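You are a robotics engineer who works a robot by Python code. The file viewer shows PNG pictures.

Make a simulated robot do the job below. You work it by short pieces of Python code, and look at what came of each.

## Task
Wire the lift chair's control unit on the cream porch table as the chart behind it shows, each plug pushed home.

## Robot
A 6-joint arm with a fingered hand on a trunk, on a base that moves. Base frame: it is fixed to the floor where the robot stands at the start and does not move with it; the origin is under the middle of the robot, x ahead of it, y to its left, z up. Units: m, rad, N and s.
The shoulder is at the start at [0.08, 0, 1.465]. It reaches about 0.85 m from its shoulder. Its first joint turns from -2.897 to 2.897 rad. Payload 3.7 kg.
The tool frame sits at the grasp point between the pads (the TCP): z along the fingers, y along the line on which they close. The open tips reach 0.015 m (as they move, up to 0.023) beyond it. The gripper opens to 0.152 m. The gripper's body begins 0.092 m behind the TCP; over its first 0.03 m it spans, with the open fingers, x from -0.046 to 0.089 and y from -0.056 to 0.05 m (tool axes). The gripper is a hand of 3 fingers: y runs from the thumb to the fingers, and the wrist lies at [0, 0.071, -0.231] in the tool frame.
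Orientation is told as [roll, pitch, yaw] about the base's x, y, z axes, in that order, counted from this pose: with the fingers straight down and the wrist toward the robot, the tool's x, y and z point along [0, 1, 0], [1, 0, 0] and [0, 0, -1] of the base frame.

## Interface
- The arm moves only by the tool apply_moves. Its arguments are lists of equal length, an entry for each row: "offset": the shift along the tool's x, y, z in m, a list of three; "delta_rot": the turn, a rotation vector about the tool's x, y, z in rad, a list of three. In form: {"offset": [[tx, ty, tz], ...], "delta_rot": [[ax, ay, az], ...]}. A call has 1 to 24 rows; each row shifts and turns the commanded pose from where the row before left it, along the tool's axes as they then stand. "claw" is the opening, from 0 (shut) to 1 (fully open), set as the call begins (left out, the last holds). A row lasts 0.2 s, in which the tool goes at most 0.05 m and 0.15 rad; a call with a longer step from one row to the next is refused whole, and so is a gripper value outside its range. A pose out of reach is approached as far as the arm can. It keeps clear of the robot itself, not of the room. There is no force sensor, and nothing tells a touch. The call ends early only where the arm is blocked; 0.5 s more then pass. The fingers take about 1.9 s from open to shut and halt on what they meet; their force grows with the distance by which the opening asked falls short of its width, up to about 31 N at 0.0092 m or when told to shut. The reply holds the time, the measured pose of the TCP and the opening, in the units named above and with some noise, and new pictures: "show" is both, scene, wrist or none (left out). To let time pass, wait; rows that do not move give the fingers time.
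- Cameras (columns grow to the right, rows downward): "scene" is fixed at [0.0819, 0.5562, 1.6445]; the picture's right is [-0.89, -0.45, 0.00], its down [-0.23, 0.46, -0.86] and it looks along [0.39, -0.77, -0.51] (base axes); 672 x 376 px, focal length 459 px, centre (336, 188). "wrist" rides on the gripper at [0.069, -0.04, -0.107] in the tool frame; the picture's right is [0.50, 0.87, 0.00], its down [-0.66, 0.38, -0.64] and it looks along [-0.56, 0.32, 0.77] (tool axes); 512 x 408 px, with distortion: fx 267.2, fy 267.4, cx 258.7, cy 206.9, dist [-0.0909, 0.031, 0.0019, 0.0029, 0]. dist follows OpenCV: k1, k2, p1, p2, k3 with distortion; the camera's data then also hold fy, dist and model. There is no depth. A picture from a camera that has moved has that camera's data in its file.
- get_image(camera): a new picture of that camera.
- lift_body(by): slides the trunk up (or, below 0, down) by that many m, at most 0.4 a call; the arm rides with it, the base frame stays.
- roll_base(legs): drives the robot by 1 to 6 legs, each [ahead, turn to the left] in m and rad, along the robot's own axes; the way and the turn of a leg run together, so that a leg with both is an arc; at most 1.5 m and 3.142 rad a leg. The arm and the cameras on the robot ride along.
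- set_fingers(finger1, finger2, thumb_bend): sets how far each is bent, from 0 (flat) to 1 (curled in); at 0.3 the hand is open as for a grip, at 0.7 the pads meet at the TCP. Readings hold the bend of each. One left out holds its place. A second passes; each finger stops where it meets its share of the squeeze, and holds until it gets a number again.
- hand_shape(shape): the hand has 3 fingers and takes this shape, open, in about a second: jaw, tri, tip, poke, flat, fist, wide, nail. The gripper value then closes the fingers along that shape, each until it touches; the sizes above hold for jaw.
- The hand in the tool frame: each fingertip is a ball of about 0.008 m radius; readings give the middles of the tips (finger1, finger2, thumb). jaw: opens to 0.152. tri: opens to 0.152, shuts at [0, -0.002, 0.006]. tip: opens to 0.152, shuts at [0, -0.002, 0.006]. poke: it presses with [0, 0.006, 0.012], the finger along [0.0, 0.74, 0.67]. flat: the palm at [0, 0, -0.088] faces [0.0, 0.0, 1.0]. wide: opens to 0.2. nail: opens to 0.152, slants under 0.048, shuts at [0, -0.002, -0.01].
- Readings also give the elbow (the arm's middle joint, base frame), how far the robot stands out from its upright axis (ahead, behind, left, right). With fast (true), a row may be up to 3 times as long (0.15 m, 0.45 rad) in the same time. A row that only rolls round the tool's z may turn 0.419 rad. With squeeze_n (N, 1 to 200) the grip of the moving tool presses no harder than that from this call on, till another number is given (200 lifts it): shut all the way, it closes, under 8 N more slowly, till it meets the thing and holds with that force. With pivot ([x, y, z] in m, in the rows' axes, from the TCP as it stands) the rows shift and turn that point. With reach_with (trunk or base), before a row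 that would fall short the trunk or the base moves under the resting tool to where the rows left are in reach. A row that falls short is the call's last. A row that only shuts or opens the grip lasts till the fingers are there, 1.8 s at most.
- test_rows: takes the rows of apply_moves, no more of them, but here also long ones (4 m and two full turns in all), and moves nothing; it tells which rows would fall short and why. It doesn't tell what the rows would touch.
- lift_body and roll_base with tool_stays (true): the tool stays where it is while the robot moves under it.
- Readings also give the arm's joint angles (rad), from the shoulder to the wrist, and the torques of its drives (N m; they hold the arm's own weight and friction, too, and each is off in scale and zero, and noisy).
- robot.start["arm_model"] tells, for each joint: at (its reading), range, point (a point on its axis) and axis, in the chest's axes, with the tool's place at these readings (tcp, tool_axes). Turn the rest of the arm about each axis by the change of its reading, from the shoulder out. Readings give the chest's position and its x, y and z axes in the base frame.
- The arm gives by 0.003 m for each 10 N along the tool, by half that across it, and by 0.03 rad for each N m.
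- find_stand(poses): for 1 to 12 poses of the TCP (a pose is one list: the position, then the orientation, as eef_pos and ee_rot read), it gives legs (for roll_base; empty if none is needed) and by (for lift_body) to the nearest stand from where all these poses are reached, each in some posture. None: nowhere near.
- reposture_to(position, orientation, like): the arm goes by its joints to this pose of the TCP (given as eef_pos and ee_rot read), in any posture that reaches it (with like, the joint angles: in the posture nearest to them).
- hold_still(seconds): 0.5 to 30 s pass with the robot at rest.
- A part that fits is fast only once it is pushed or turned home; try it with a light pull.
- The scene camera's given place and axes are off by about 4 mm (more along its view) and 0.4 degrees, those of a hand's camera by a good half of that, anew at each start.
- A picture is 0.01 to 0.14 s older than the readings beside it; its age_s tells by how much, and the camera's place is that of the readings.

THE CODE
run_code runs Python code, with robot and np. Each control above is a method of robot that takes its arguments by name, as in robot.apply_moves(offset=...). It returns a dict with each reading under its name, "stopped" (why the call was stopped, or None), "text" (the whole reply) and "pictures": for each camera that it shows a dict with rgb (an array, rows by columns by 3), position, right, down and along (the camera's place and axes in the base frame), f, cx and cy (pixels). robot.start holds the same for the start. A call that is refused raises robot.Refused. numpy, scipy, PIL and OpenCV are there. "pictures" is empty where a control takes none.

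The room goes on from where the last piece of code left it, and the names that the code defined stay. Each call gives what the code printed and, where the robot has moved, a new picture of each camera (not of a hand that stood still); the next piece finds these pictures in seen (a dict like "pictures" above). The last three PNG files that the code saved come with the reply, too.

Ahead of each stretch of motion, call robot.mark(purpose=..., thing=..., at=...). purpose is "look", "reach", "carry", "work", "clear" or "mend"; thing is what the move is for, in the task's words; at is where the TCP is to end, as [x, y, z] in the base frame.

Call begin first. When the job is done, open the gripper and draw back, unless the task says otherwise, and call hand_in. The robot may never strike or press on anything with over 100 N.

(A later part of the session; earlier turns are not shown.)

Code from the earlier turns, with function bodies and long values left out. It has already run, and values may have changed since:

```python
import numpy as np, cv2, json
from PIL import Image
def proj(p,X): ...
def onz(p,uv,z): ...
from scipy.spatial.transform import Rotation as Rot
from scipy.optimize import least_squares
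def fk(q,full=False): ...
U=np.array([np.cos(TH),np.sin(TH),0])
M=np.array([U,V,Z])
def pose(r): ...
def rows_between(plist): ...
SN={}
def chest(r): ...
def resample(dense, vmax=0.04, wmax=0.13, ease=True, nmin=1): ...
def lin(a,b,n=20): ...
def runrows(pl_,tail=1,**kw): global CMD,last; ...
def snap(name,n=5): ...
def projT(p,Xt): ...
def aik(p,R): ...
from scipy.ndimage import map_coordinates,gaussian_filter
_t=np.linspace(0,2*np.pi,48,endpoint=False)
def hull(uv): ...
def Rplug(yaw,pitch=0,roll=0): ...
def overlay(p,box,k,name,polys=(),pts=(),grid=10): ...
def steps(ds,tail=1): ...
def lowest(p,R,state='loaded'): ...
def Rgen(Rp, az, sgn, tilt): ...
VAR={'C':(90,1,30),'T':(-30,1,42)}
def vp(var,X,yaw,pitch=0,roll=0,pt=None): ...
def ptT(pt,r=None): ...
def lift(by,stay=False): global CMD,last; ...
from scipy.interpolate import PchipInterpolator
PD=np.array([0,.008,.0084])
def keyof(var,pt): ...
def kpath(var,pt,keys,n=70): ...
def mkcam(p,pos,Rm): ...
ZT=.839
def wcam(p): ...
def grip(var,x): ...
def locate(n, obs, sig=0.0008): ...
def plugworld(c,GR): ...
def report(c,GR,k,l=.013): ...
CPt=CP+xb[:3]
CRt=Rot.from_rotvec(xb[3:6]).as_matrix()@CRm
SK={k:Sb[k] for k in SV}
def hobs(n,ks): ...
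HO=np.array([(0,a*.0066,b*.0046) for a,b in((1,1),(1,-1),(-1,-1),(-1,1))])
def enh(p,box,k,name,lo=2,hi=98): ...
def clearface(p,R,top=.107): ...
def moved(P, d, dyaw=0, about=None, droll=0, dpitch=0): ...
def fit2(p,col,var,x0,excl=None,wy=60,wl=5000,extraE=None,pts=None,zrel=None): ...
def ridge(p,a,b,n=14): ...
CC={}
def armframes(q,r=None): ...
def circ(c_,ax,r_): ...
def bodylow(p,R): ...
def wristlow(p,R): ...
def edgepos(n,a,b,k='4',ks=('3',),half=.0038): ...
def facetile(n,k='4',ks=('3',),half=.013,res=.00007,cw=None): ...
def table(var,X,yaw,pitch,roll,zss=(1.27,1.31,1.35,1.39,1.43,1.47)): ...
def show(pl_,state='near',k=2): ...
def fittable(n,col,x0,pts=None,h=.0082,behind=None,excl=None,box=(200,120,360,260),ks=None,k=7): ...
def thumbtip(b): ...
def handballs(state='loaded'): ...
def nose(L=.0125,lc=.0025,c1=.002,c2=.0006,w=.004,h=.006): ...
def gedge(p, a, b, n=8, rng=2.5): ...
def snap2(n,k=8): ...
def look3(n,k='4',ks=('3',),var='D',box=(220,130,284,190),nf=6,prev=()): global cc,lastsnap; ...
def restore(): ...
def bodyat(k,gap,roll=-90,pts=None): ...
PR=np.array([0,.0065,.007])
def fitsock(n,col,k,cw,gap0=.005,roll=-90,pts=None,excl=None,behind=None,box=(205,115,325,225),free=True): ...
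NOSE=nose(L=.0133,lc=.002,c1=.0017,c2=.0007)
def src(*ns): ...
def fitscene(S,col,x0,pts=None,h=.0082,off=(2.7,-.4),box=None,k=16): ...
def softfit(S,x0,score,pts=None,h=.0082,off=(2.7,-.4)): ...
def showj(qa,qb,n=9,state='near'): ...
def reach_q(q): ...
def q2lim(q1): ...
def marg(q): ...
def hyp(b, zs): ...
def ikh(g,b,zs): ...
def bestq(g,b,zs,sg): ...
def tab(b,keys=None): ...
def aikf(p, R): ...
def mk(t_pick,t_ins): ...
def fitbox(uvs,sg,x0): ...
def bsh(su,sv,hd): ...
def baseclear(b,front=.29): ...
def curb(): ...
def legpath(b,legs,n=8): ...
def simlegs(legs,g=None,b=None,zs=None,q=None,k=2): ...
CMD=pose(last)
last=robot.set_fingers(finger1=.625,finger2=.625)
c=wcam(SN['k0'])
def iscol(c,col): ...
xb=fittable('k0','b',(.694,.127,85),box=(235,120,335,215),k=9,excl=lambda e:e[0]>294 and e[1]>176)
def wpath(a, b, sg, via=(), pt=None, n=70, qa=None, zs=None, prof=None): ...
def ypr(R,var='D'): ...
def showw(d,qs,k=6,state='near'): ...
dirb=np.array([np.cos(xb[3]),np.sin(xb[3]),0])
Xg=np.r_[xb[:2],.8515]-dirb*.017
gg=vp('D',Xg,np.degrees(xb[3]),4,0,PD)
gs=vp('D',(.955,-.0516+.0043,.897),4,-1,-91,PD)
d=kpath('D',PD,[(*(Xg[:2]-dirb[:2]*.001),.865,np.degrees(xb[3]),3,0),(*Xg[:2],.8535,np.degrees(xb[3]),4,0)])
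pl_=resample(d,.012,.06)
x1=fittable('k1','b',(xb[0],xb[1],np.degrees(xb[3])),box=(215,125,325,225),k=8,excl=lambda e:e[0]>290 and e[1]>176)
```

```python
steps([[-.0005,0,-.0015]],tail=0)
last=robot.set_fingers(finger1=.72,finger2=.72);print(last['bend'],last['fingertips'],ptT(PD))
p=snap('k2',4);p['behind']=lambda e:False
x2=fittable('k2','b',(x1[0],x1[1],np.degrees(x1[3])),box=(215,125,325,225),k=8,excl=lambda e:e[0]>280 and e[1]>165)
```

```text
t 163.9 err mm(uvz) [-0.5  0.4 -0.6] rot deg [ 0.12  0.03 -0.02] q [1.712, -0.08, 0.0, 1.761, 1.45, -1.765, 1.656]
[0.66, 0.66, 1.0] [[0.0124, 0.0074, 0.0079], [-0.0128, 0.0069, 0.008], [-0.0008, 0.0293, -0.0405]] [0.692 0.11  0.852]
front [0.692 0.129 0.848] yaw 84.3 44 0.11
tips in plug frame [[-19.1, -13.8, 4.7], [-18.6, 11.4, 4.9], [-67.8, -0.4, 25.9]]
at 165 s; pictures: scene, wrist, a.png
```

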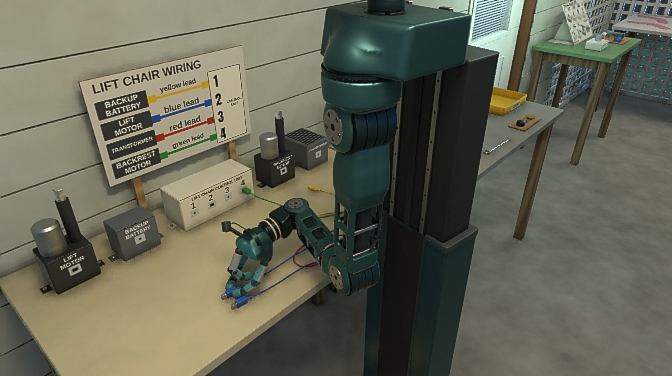

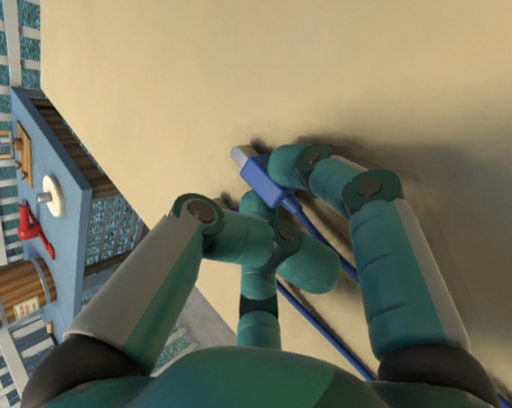

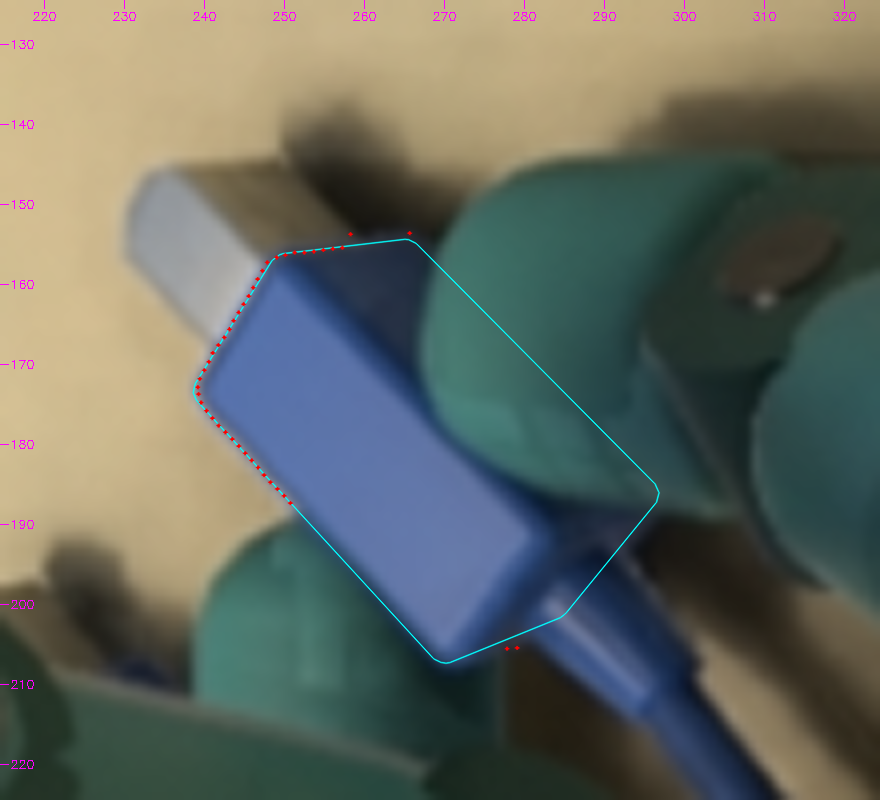

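```python
k0=keyof('D',PD);Xg=k0[:3]
gs=vp('D',(.958,-.0516+.0048,.892),4,-1,-91,PD)
d,qs=wpath(CMD,gs,1,via=[Xg+[.004,0,.02],(.76,.10,.915),(.88,.02,.925)],prof=([0,.08,.9,1],[0,.02,.97,1]))
pl_=resample(d,.035,.12);o,ro=rows_between(pl_);print(len(o),robot.test_rows(offset=o[:24],delta_rot=ro[:24])['text'][:200]);print(qs[-1],lowest(*gs,'loaded'))
robot.mark(purpose='carry',thing='blue lead plug to socket 2',at=gs[0].tolist())
runrows(pl_,tail=2)
look3('k3','2',('3',),box=(215,120,295,200))
```

```text
21 every row is in reach
fingertips at the last pose, as now bent (base frame): [[0.912, -0.296, 0.904], [0.912, -0.296, 0.878], [0.871, -0.263, 0.892]]
[1.119 0.269 0.    0.948 0.966 0.554 0.668] {'f': np.float64(0.005458554336948085), 'b': np.float64(0.006883591446782411), 'c': np.float64(0.10369218892068799), 'w': np.float64(0.009885231252111382)}
t 169.5 err mm(uvz) [-0.2 -0.1 -0.5] rot deg [-0.02  0.09 -0.02] q [1.121, 0.269, 0.0, 0.949, 0.972, 0.553, 0.661]
[0.66, 0.66, 1.0] [[0.0124, 0.0074, 0.0079], [-0.012, 0.0071, 0.0079], [-0.0008, 0.0293, -0.0405]] [-0.75, 10.2, -1.89, 6.89, -0.8, 0.54, -0.21]
cam corr [-0.208 -0.151  0.143] [-0.007  0.002 -0.01 ] res 0.014225482071935858
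pinch-sock [-46.029   5.688   2.362]
at 169 s; pictures: scene, wrist, a.png, b.png, c.png
```

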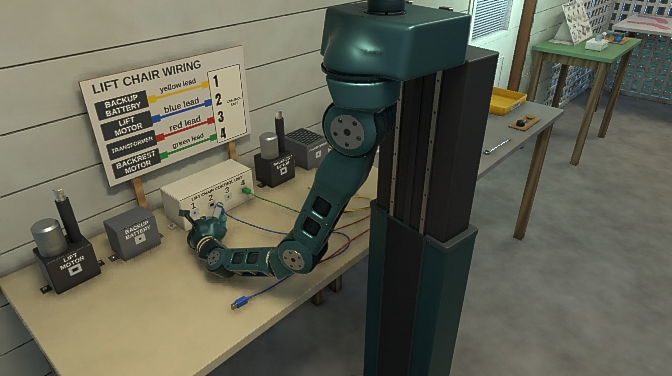

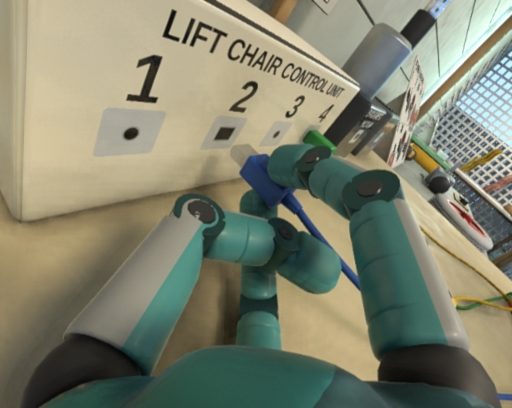

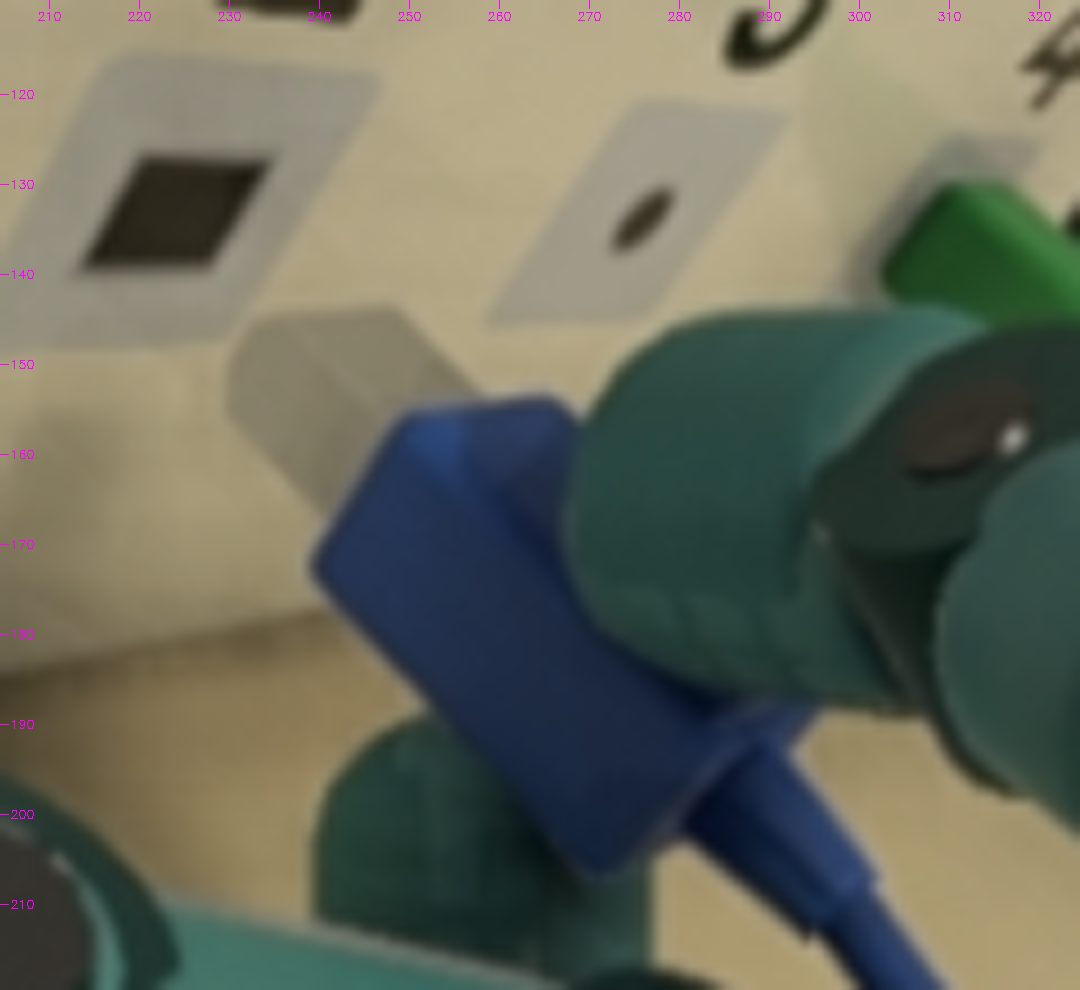

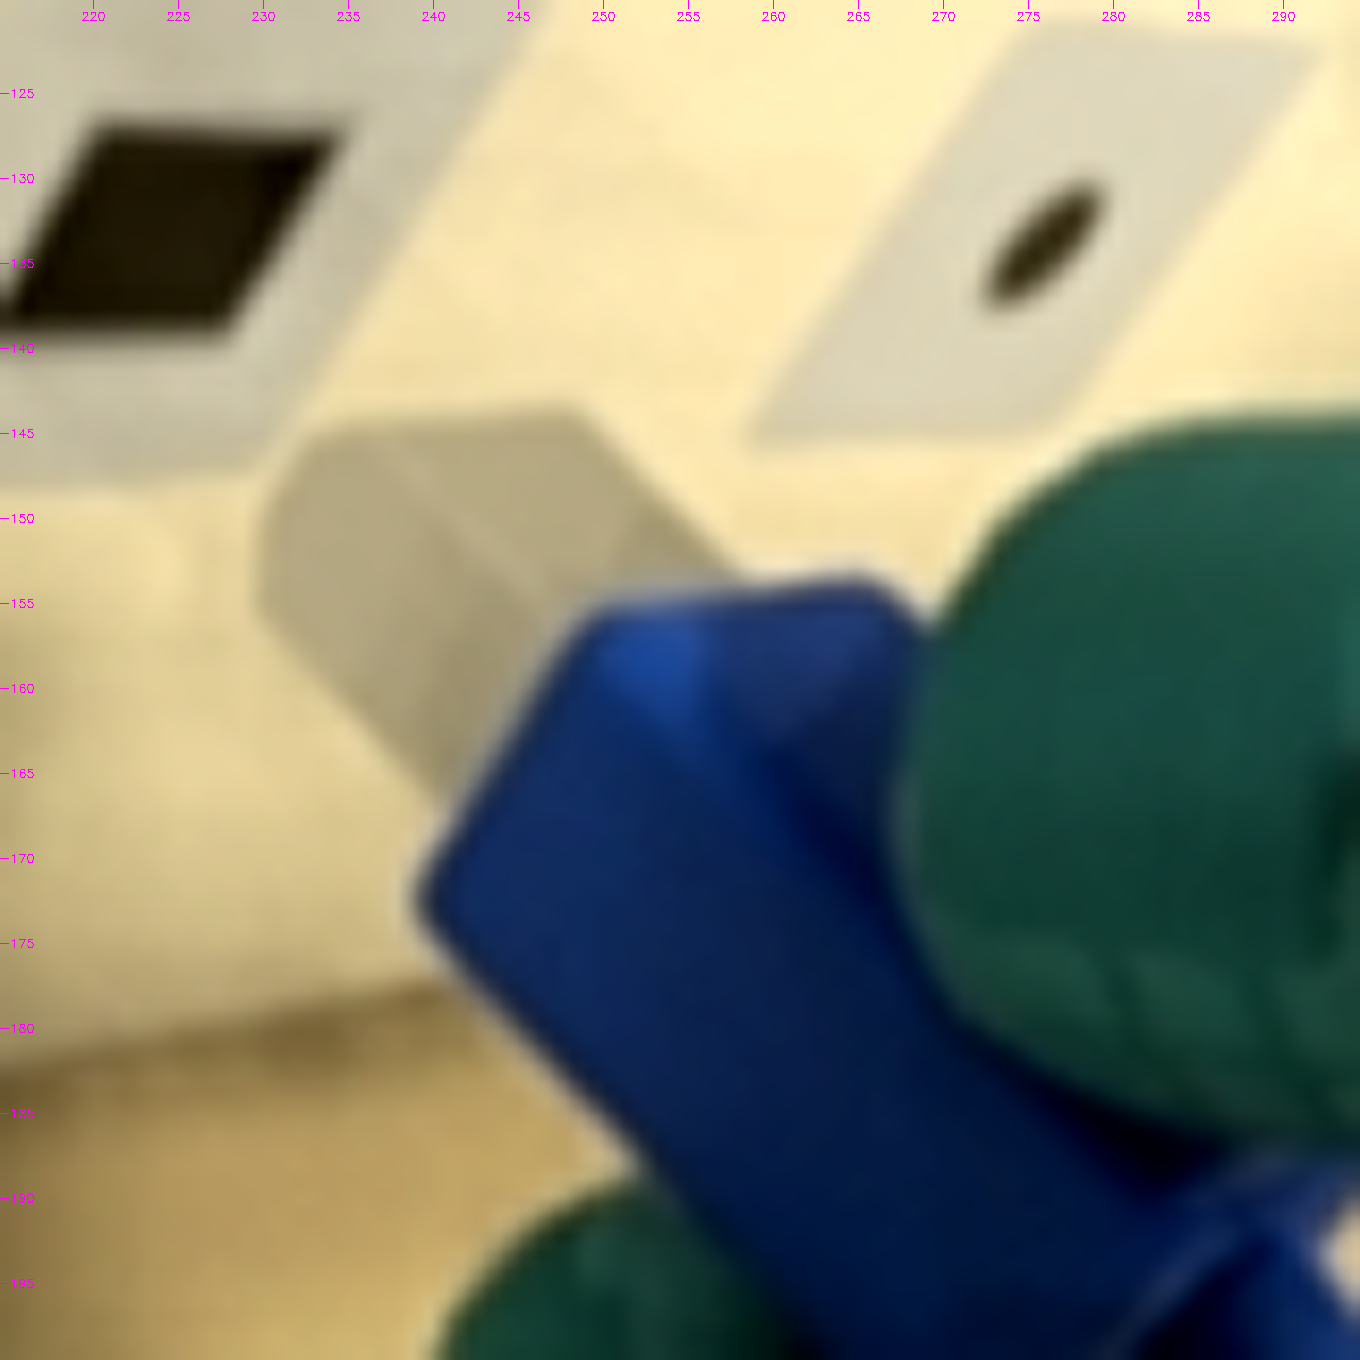

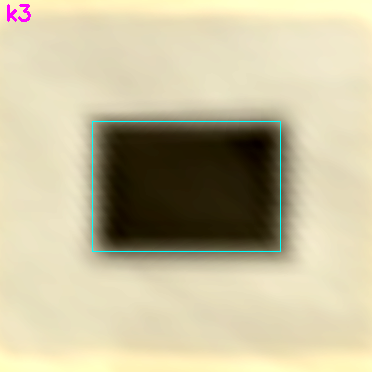

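```python
def hand_x(xt,n,var='D'):
    # table fit -> in-hand parameters
    c=wcam(SN[n]);Rt=np.array([c['right'],c['down'],c['along']]).T@CRt.T;pt=c['position']-Rt@CPt;G=Rgen(np.eye(3),*VAR[var])
    e=Rot.from_matrix(G@Rt.T@M.T@Rplug(xt[3])).as_euler('ZYX')
    return np.r_[G@Rt.T@(M.T@xt[:3]-pt),e[0],-e[1],e[2]]
def meas(n,col,k,ks,x0,pts=None,l=.0133,box=(205,115,315,220),excl=None,wy=20,wl=2000,nosepts=None):
    p=SN[n];p['behind']=lambda e:(e[1]>183 and e[0]<280)
    x,c,md,E=fit2(p,col,'D',x0,excl=excl,wy=wy,wl=wl,pts=pts)
    cw=locate(n,hobs(n,ks));CC[n]=cw;GR=grip('D',x);t=report(cw,GR,k,l)
    H=[hull(proj(c,md(x))),hull(proj(c,md(x,NOSE if nosepts is None else nosepts)))]
    if k in('2','4','LM','BM'): H.append(projT(cw,SK[k]+HO))
    else: H.append(projT(cw,SK[k]+np.c_[0*_t,.00325*np.cos(_t),.00325*np.sin(_t)]))
    overlay(p,box,10,'a.png',H,list(E));return x,GR,t,cw
xh0=hand_x(x2,'k2');print(xh0[:3]*1e3,np.degrees(xh0[3:]))
xh,GR,t,cw=meas('k3','b','2',('1','2','3'),xh0,excl=lambda e:e[0]>280 and e[1]>165)
print(NOSE*1e3)
Image.fromarray(np.hstack([facetile('h11','4',('3',)),facetile('k3','2',('1','2','3'))])).save('c.png')
```

```text
[ 17.703   1.453 -16.819] [ 0.204 -4.143  0.012]
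front [ 17.237   0.194 -15.501] ypr [ 0.465 -4.62   0.568] 70 cost 1.89 rel [-18.418  -0.214   3.342]
cam corr [-0.201  0.183  0.288] [ 0.003 -0.003 -0.033] res 0.0875784012291092
front-sock [-27.703   2.44    1.825] tip-sock [-14.409   2.27    1.478] yaw,pitch,roll [ -0.732  -1.492 -90.554]
[[ 0.   4.   6. ]
 [ 0.   4.  -6. ]
 [ 0.  -4.   6. ]
 [ 0.  -4.  -6. ]
 [11.3  4.   6. ]
 [11.3  4.  -6. ]
 [11.3 -4.   6. ]
 [11.3 -4.  -6. ]
 [13.3  2.3  5.3]
 [13.3  2.3 -5.3]
 [13.3 -2.3  5.3]
 [13.3 -2.3 -5.3]]
at 169 s; pictures: a.png, c.png
```

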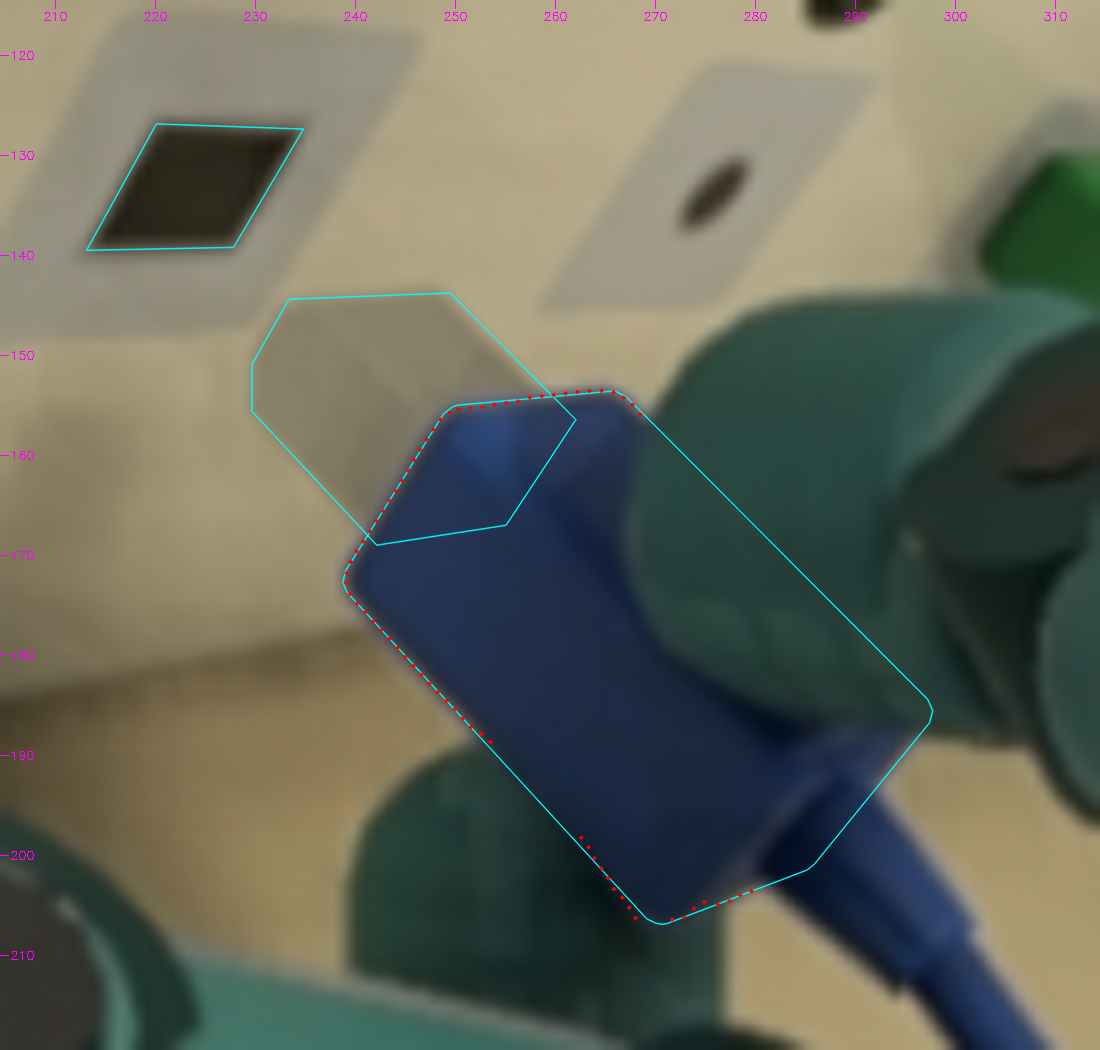

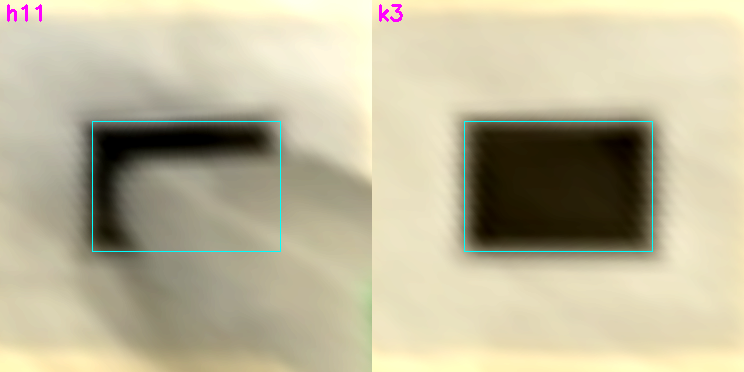

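```python
tipT=GR[0]+GR[1][:,0]*.0133
def nudge(d,dyaw=0,dpitch=0,droll=0,about=None,vmax=.006,tail=2,first=None):
    g=moved(CMD,np.array(d)*1e-3,dyaw,about,droll,dpitch)
    if first is not None:
        m_=moved(CMD,np.array(first)*1e-3,dyaw,about,droll,dpitch);dn=lin(CMD,m_,10)+lin(m_,g,10)[1:]
    else: dn=lin(CMD,g,10)
    return runrows(resample(dn,vmax,.03,ease=False),tail=tail)
nudge([13.0,-1.85,-1.05],.6,.6,0,tipT,first=[7,-1.85,-1.05])
snap('k4',5)
xh,GR,t,cw=meas('k4','b','2',('1','3'),xh,excl=lambda e:e[0]>280 and e[1]>165)
Image.fromarray(np.hstack([facetile('h11','4',('3',)),facetile('k4','2',cw=cw)])).save('c.png');print(last['joint torques'],last['fingertips'])
```

```text
t 170.7 err mm(uvz) [-1.3 -0.9 -0.2] rot deg [-0.1   0.01 -0.26] q [1.141, 0.314, 0.0, 0.864, 0.864, 0.564, 0.773]
front [ 17.277   0.231 -15.478] ypr [ 0.63  -4.272  0.461] 69 cost 1.81 rel [-18.436  -0.204   3.427]
cam corr [-6.055  5.326  3.818] [-1.439  0.418  0.805] res 3.3484388355143153
front-sock [-19.666   3.411   7.434] tip-sock [-6.37   3.624  7.203] yaw,pitch,roll [  0.916  -0.996 -92.233]
[-0.55, 10.67, -1.87, 6.9, -0.83, 0.65, -0.2] [[0.0124, 0.0074, 0.0079], [-0.012, 0.0071, 0.0079], [-0.0008, 0.0293, -0.0405]]
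at 171 s; pictures: scene, wrist, a.png, c.png
```

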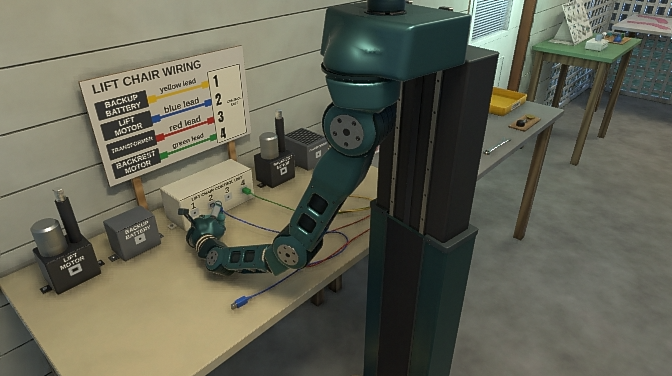

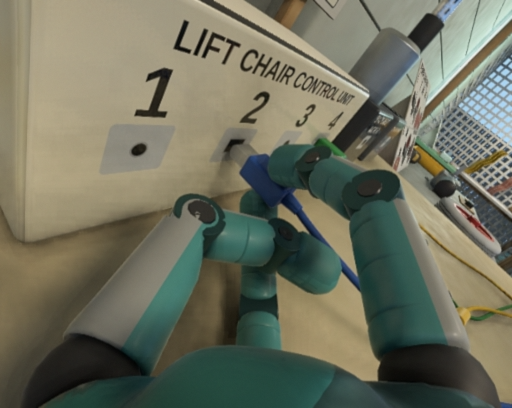

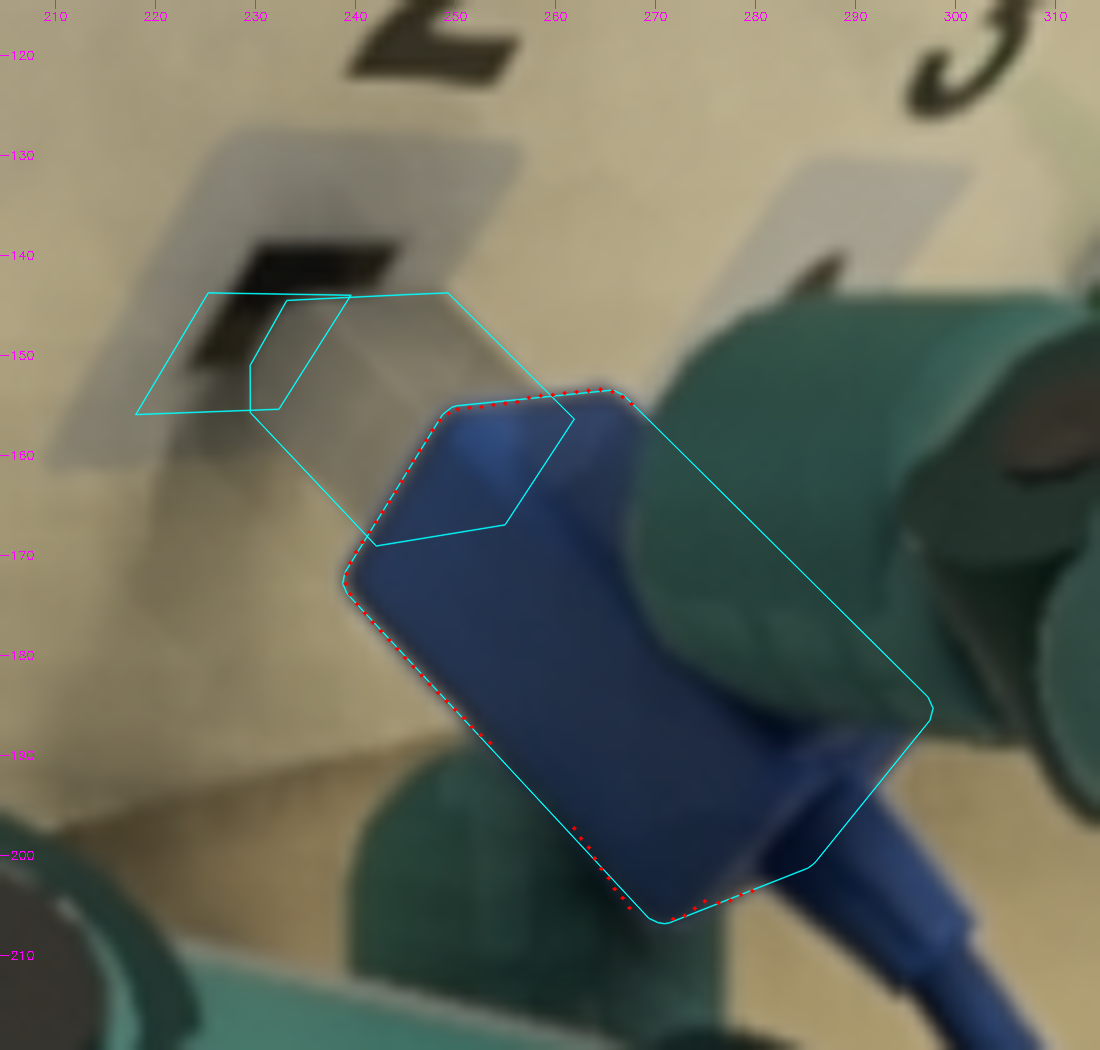

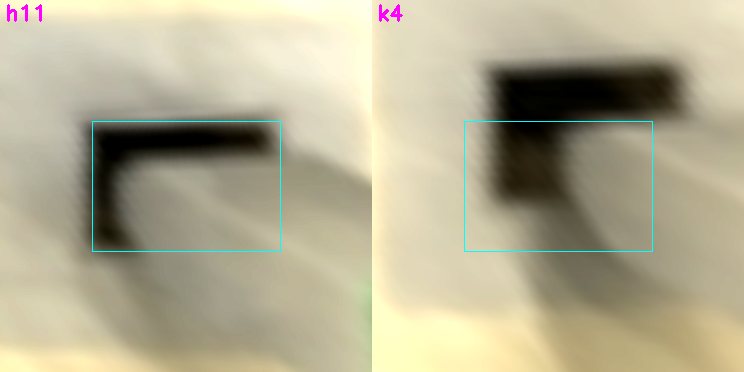

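```python
from scipy.ndimage import gaussian_filter,binary_dilation
def dog(p):
    g=np.log(p['rgb'].astype(float).mean(2)+12);return gaussian_filter(g,.8)-gaussian_filter(g,3.)
def occl(p):
    im=p['rgb'].astype(float)+4;R_,G_,B_=[gaussian_filter(im[...,i],.8) for i in range(3)]
    m=(G_>1.18*R_)|(B_>1.3*R_)|(R_>1.6*G_)|((B_<.42*R_)&(R_>60))
    m[140:,225:]=True;m[188:,:]=True
    return binary_dilation(m,iterations=4)
def regface(n,ref,cref,k,vr=(-.07,.09),zr=(-.02,.05),sig=.0008,verbose=True):
    c0=wcam(SN[n]);R0=np.array([c0['right'],c0['down'],c0['along']]).T
    mk=lambda d:mkcam(c0,c0['position']+d[:3],Rot.from_rotvec(d[3:]).as_matrix()@R0)
    vv,zz=np.meshgrid(np.arange(*vr,.0006),np.arange(*zr,.0006));X=SK[k]+np.c_[0*vv.ravel(),vv.ravel(),zz.ravel()]
    D0,D1=dog(SN[ref]),dog(SN[n]);O0,O1=occl(SN[ref]),occl(SN[n])
    u0=projT(cref,X);u1=projT(c0,X);ok=np.ones(len(X),bool)
    for u_,O in((u0,O0),(u1,O1)):
        ok&=(u_[:,0]>6)&(u_[:,0]<505)&(u_[:,1]>6)&(u_[:,1]<400);ui=np.clip(np.round(u_).astype(int),0,[511,407]);ok&=~O[ui[:,1],ui[:,0]]
    smp=lambda D,u_:map_coordinates(D,[u_[:,1],u_[:,0]],order=1)
    a=smp(D0,u0);ok&=np.abs(a)>.02;X=X[ok];a=a[ok];s=max(1,len(X)//2500);X=X[::s];a=a[::s]
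    f=lambda d:np.r_[(smp(D1,projT(mk(d[:6]),X))*(1+d[6])-a)/.04*np.sqrt(60/len(X)),d[:3]/sig,d[3:6]/.0015,d[6]]
    o=least_squares(f,np.zeros(7),x_scale=[.001]*6+[.1],diff_step=None,loss='soft_l1',f_scale=1.)
    if verbose: print('reg corr',M@o.x[:3]*1e3,np.degrees(o.x[3:6]),len(X),'rms',round(float(np.sqrt((o.fun[:-7]**2).sum()/60)),2))
    return mk(o.x[:6])
cw1=locate('k4',hobs('k4',('1',)));report(cw1,GR,'2',.0133)
cw=regface('k4','k3',CC['k3'],'2');CC['k4']=cw;report(cw,GR,'2',.0133)
Image.fromarray(np.hstack([facetile('h11','4',('3',)),facetile('k4','2',cw=cw),facetile('k4','2',cw=cw1)])).save('c.png')
```

```text
cam corr [ 0.093  0.309 -0.172] [ 0.006 -0.     0.006] res 0.008437686227210861
front-sock [-15.183  -0.773   0.284] tip-sock [-1.885 -0.74   0.062] yaw,pitch,roll [  0.142  -0.957 -90.728]
reg corr [-0.505  0.73   0.511] [ 0.114 -0.02  -0.055] 2853 rms 0.74
front-sock [-15.92   -0.29    0.726] tip-sock [-2.622 -0.27   0.502] yaw,pitch,roll [  0.083  -0.966 -90.619]
at 171 s; pictures: c.png
```

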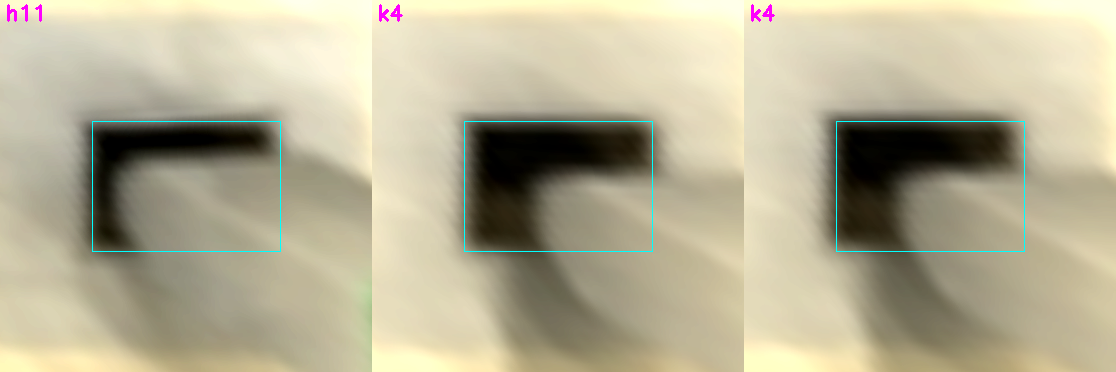

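```python
robot.mark(purpose='work',thing='blue lead plug into socket 2',at=(CMD[0]+U*.016).tolist())
def meas2(n,col,k,ref,x0,pts=None,l=.0133,box=(205,115,315,220),excl=None,wy=20,wl=2000,nosepts=None,tiles=(),nf=4,**kw):
    if n not in SN or nf: snap(n,nf or 4)
    p=SN[n];p['behind']=lambda e:(e[1]>183 and e[0]<280)
    x,c,md,E=fit2(p,col,'D',x0,excl=excl,wy=wy,wl=wl,pts=pts)
    cw=regface(n,ref,CC[ref],k,**kw);CC[n]=cw;GR=grip('D',x);t=report(cw,GR,k,l)
    H=[hull(proj(c,md(x))),hull(proj(c,md(x,NOSE if nosepts is None else nosepts)))]
    if k in('2','4','LM','BM'): H.append(projT(cw,SK[k]+HO))
    else: H.append(projT(cw,SK[k]+np.c_[0*_t,.00325*np.cos(_t),.00325*np.sin(_t)]))
    overlay(p,box,9,'a.png',H,list(E))
    Image.fromarray(np.hstack([facetile(m,k,cw=CC[m]) for m in list(tiles)+[n]])).save('c.png');print(last['joint torques'],last['fingertips'][:2])
    return x,GR,t,cw
EX=lambda e:e[0]>280 and e[1]>165
nudge([2.4,.5,-.2],tail=2)
xh,GR,t,cw=meas2('k5','b','2','k3',xh,excl=EX,tiles=('k4',))
```

```text
t 171.5 err mm(uvz) [-0.5 -1.   0.1] rot deg [-0.02  0.09 -0.26] q [1.141, 0.325, 0.0, 0.846, 0.857, 0.567, 0.78]
front [ 17.258   0.202 -15.457] ypr [ 0.492 -4.37   0.388] 71 cost 2.27 rel [-18.421  -0.224   3.376]
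reg corr [0.109 1.123 0.029] [ 0.012 -0.022  0.018] 2812 rms 0.74
front-sock [-13.149   0.524   1.01 ] tip-sock [0.15  0.526 0.803] yaw,pitch,roll [  0.005  -0.89  -90.683]
[-0.53, 11.39, -1.94, 6.82, -0.83, 0.69, -0.18] [[0.0124, 0.0074, 0.0079], [-0.012, 0.0071, 0.0079]]
at 171 s; pictures: scene, wrist, a.png, c.png
```

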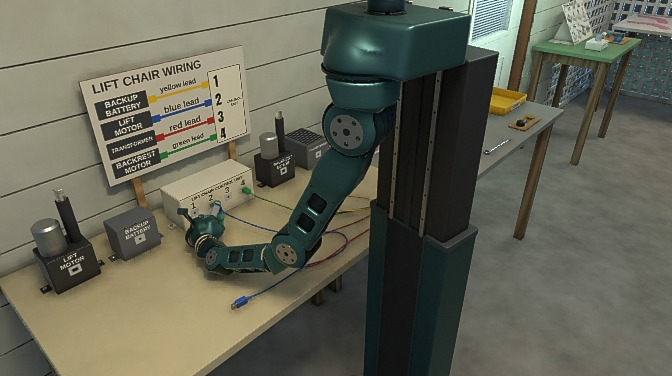

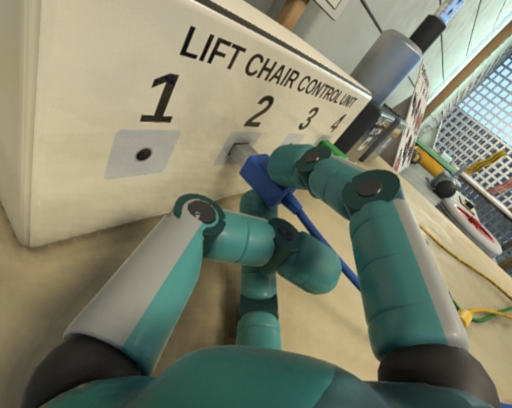

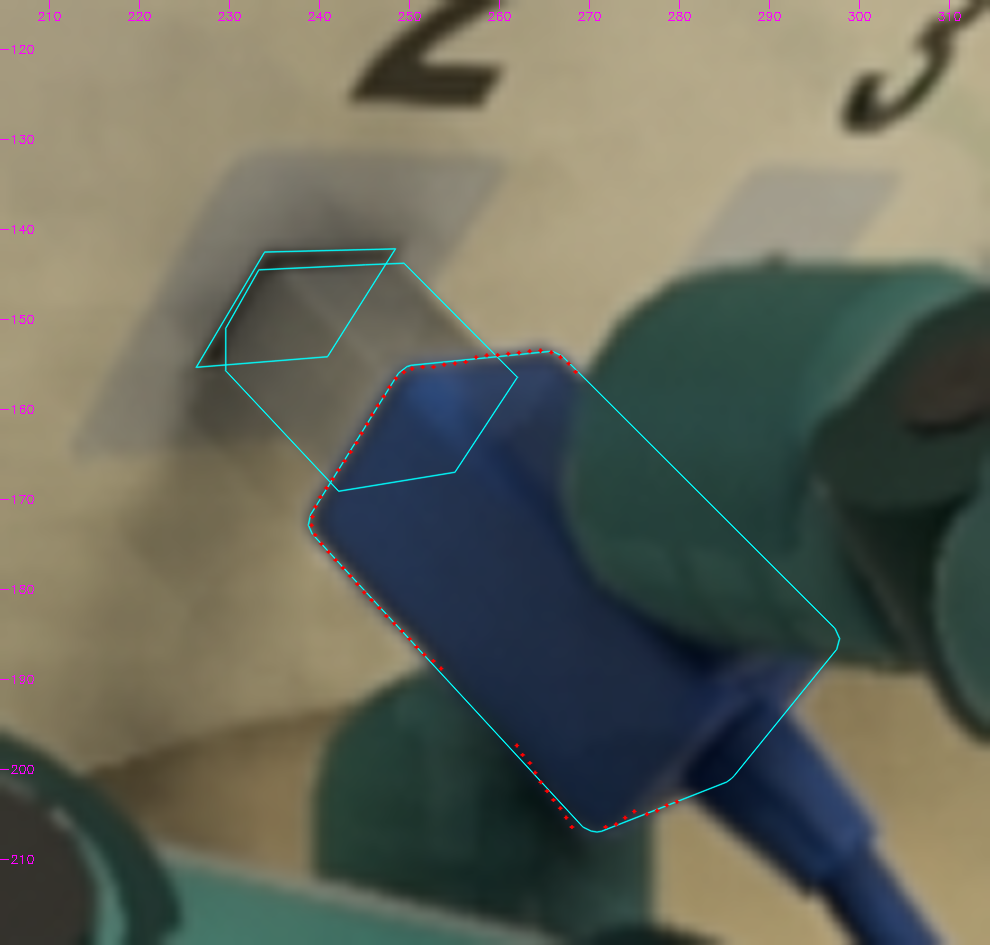

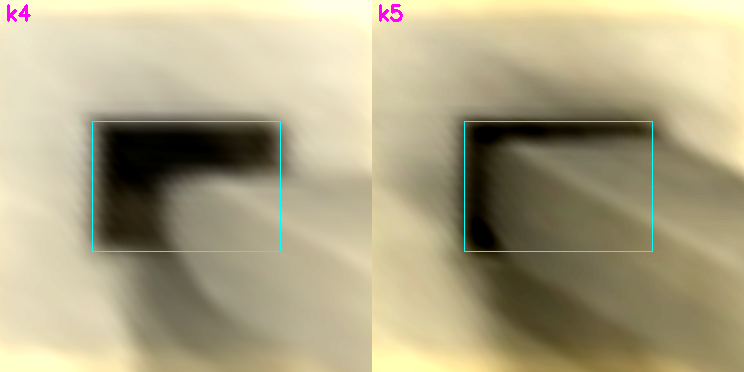

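```python
steps([[.002,-.0001,-.0006],[.003,0,-.0001],[.0035,0,0],[.0035,0,0]],tail=2)
xh2,GR2,t,cw=meas2('k6','b','2','k3',xh,excl=EX,nf=3)
```

```text
t 172.7 err mm(uvz) [-4.   0.   0.2] rot deg [-0.1  -0.07 -0.49] q [1.147, 0.372, 0.0, 0.768, 0.819, 0.588, 0.826]
front [ 16.302  -0.261 -15.81 ] ypr [-0.511 -6.046  0.14 ] 72 cost 2.17 rel [-17.595  -0.084   3.286]
reg corr [-0.784  0.667 -0.748] [ 0.07  -0.01   0.063] 2549 rms 1.1
front-sock [-5.932  0.288  0.126] tip-sock [ 7.361 -0.131  0.185] yaw,pitch,roll [ -1.809   0.253 -90.936]
[-0.91, 13.51, -1.92, 6.92, -0.79, -0.38, 0.06] [[0.0124, 0.0074, 0.0079], [-0.012, 0.0071, 0.0079]]
at 173 s; pictures: scene, wrist, a.png, c.png
```

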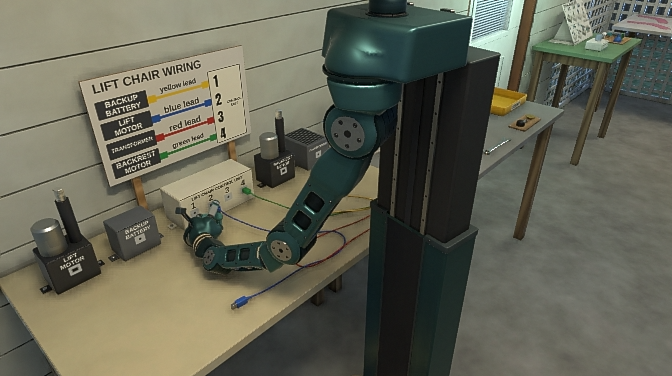

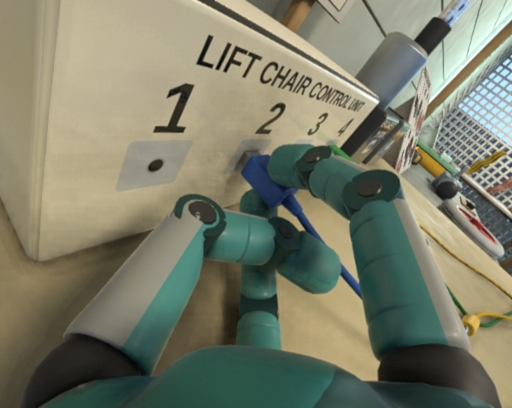

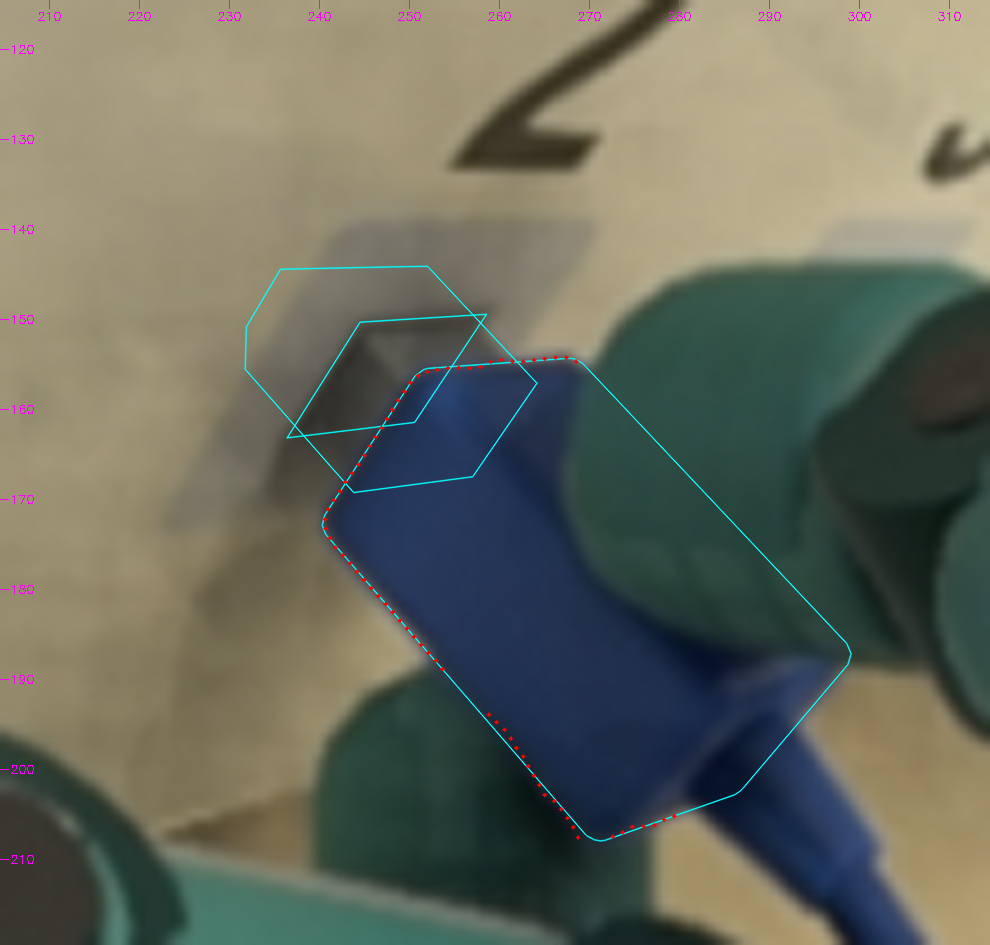

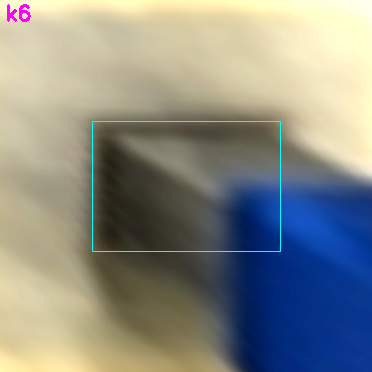

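```python
import linecache
def ptsock(cw,pt,k): return (plugworld(cw,(np.array(pt),np.eye(3)))[0]-SK[k])*1e3
def cmdsock(cw,pt,k):
    # where the commanded pose puts the tool point, given the camera fix of the measured pose
    p,R=pose(last);return ptsock(cw,pt,k)+M@(CMD[0]+CMD[1]@pt-p-R@pt)*1e3
cur=cmdsock(cw,PR,'2');print(ptsock(cw,PR,'2'),cur)
dd=np.array([-42.5,0,.3])-cur;print(dd)
robot.mark(purpose='reach',thing='rear of the blue lead plug in socket 2',at=(CMD[0]+M.T@dd*1e-3).tolist())
last=robot.set_fingers(finger1=.635,finger2=.642);print(last['bend'],last['fingertips'])
steps(np.array([[dd[0]*.3,0,0],[dd[0]*.4,dd[1]*.4,dd[2]*.5],[dd[0]*.3,dd[1]*.6,dd[2]*.5]])*1e-3,tail=1)
def chk(n,col,k,ref,gap0,pts=None,roll=-90,nf=3,excl=lambda e:e[0]>250 and e[1]>165,behind=lambda e:e[1]<158 and e[0]<262,box=(195,110,315,220),**kw):
    snap(n,nf);cw=CC[n]=regface(n,ref,CC[ref],k,**kw)
    xs,rear,Rps=fitsock(n,col,k,cw,gap0=gap0,roll=roll,pts=pts,behind=behind,excl=excl,box=box)
    print('PR',ptsock(cw,PR,k),'tips',[np.round(ptsock(cw,t,k),1).tolist() for t in last['fingertips']],last['bend'],last['joint torques'])
    return cw,xs,rear,Rps
cw,xs,rear,Rps=chk('k7','b','2','k3',.006,excl=lambda e:e[0]>262 and e[1]>160)
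```

```text
[-23.465   5.296  -0.144] [-19.34    5.254  -0.363]
[-23.16   -5.254   0.663]
[0.64, 0.64, 1.0] [[0.0157, 0.0091, 0.008], [-0.0185, 0.0104, 0.0062], [-0.0008, 0.0293, -0.0405]]
t 176.1 err mm(uvz) [2.  0.8 2.4] rot deg [ 0.03  0.12 -0.27] q [1.145, 0.272, 0.0, 0.951, 0.923, 0.532, 0.705]
reg corr [-0.931  1.512  1.098] [-0.027 -0.014 -0.089] 3046 rms 1.17
gap mm 6.5 ypr [ 1.1 -2.   0.7] off [0.1 0.4] 106 0.1 rear [-33.5  -0.5   1.6]
PR [-41.701   1.301   4.523] tips [[-42.2, -1.0, 20.4], [-44.4, -3.4, -14.3], [-90.5, 21.1, 3.8]] [0.64, 0.62, 1.0] [-0.36, 6.06, -1.88, 3.27, 0.35, -0.17, 0.5]
at 176 s; pictures: scene, wrist, a.png
```

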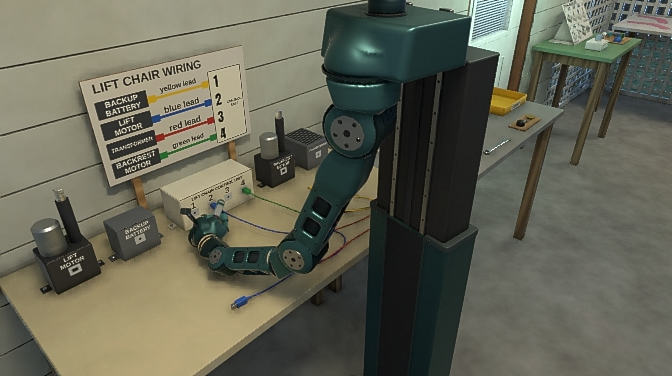

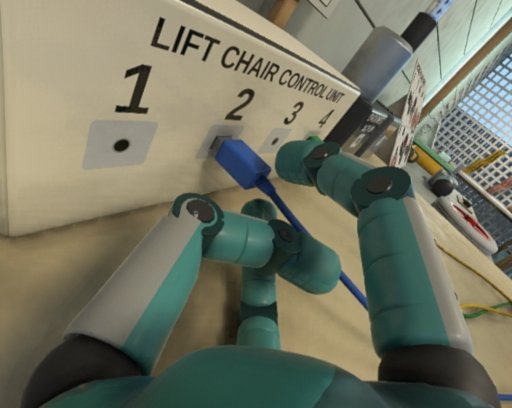

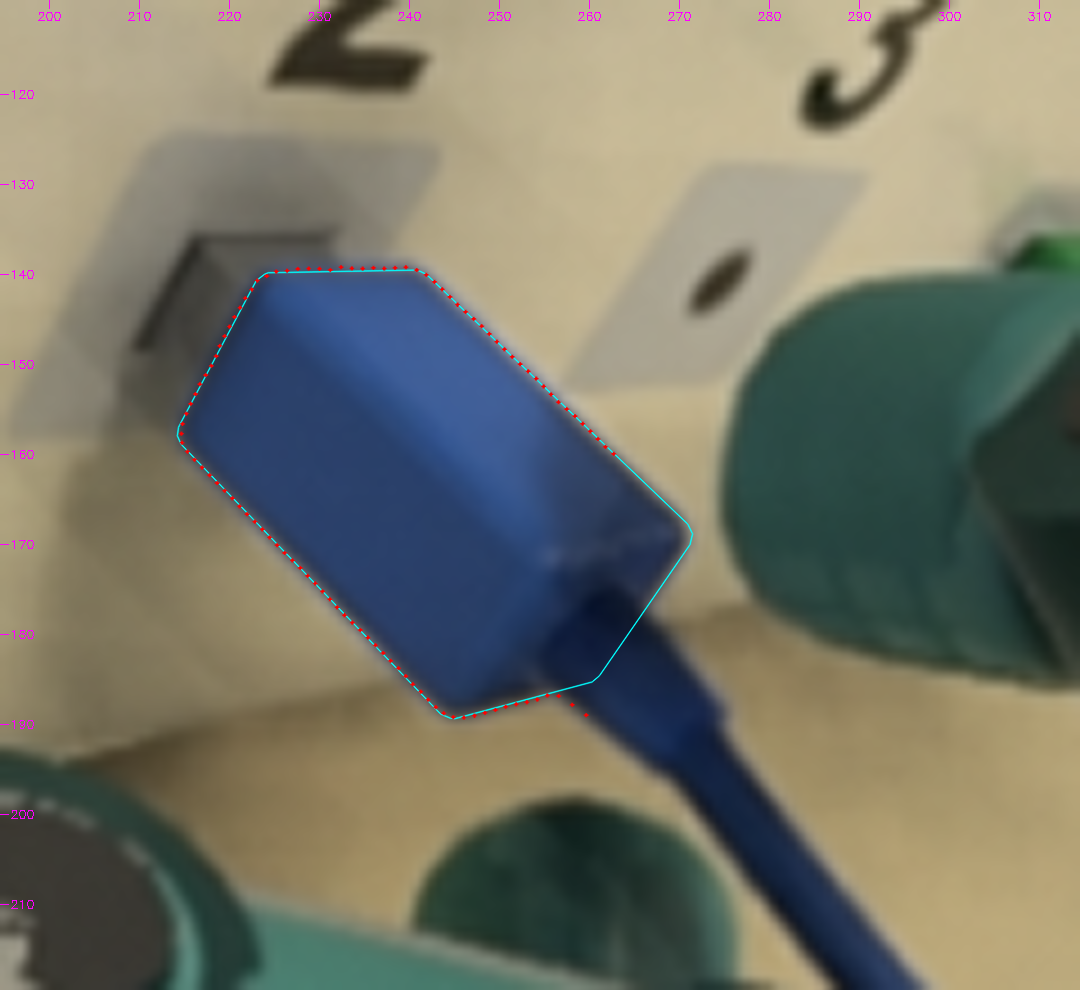

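```python
steps([[0,-.001,0]],tail=0)
last=robot.set_fingers(finger1=.74,finger2=.74)
cw,xs,rear,Rps=chk('k8','b','2','k3',.006)
print('cmd',cmdsock(cw,PR,'2'))
```

```text
t 176.8 err mm(uvz) [-1.  -0.6  1.2] rot deg [-0.06  0.05 -0.21] q [1.147, 0.267, 0.0, 0.948, 0.906, 0.536, 0.721]
reg corr [-0.634  0.79   0.314] [ 0.084  0.01  -0.043] 3155 rms 1.13
gap mm 6.7 ypr [2.5 3.6 0. ] off [ 0.1 -0.1] 109 0.06 rear [-33.6  -1.3  -2.2]
PR [-45.332  -0.821   0.293] tips [[-46.3, 4.3, 5.6], [-44.8, -2.3, -11.9], [-94.3, 20.4, 0.2]] [0.72, 0.67, 1.0] [-0.25, 10.8, -1.88, 5.83, -0.66, 0.28, 0.06]
cmd [-43.7    -0.558   1.55 ]
at 178 s; pictures: scene, wrist, a.png
```

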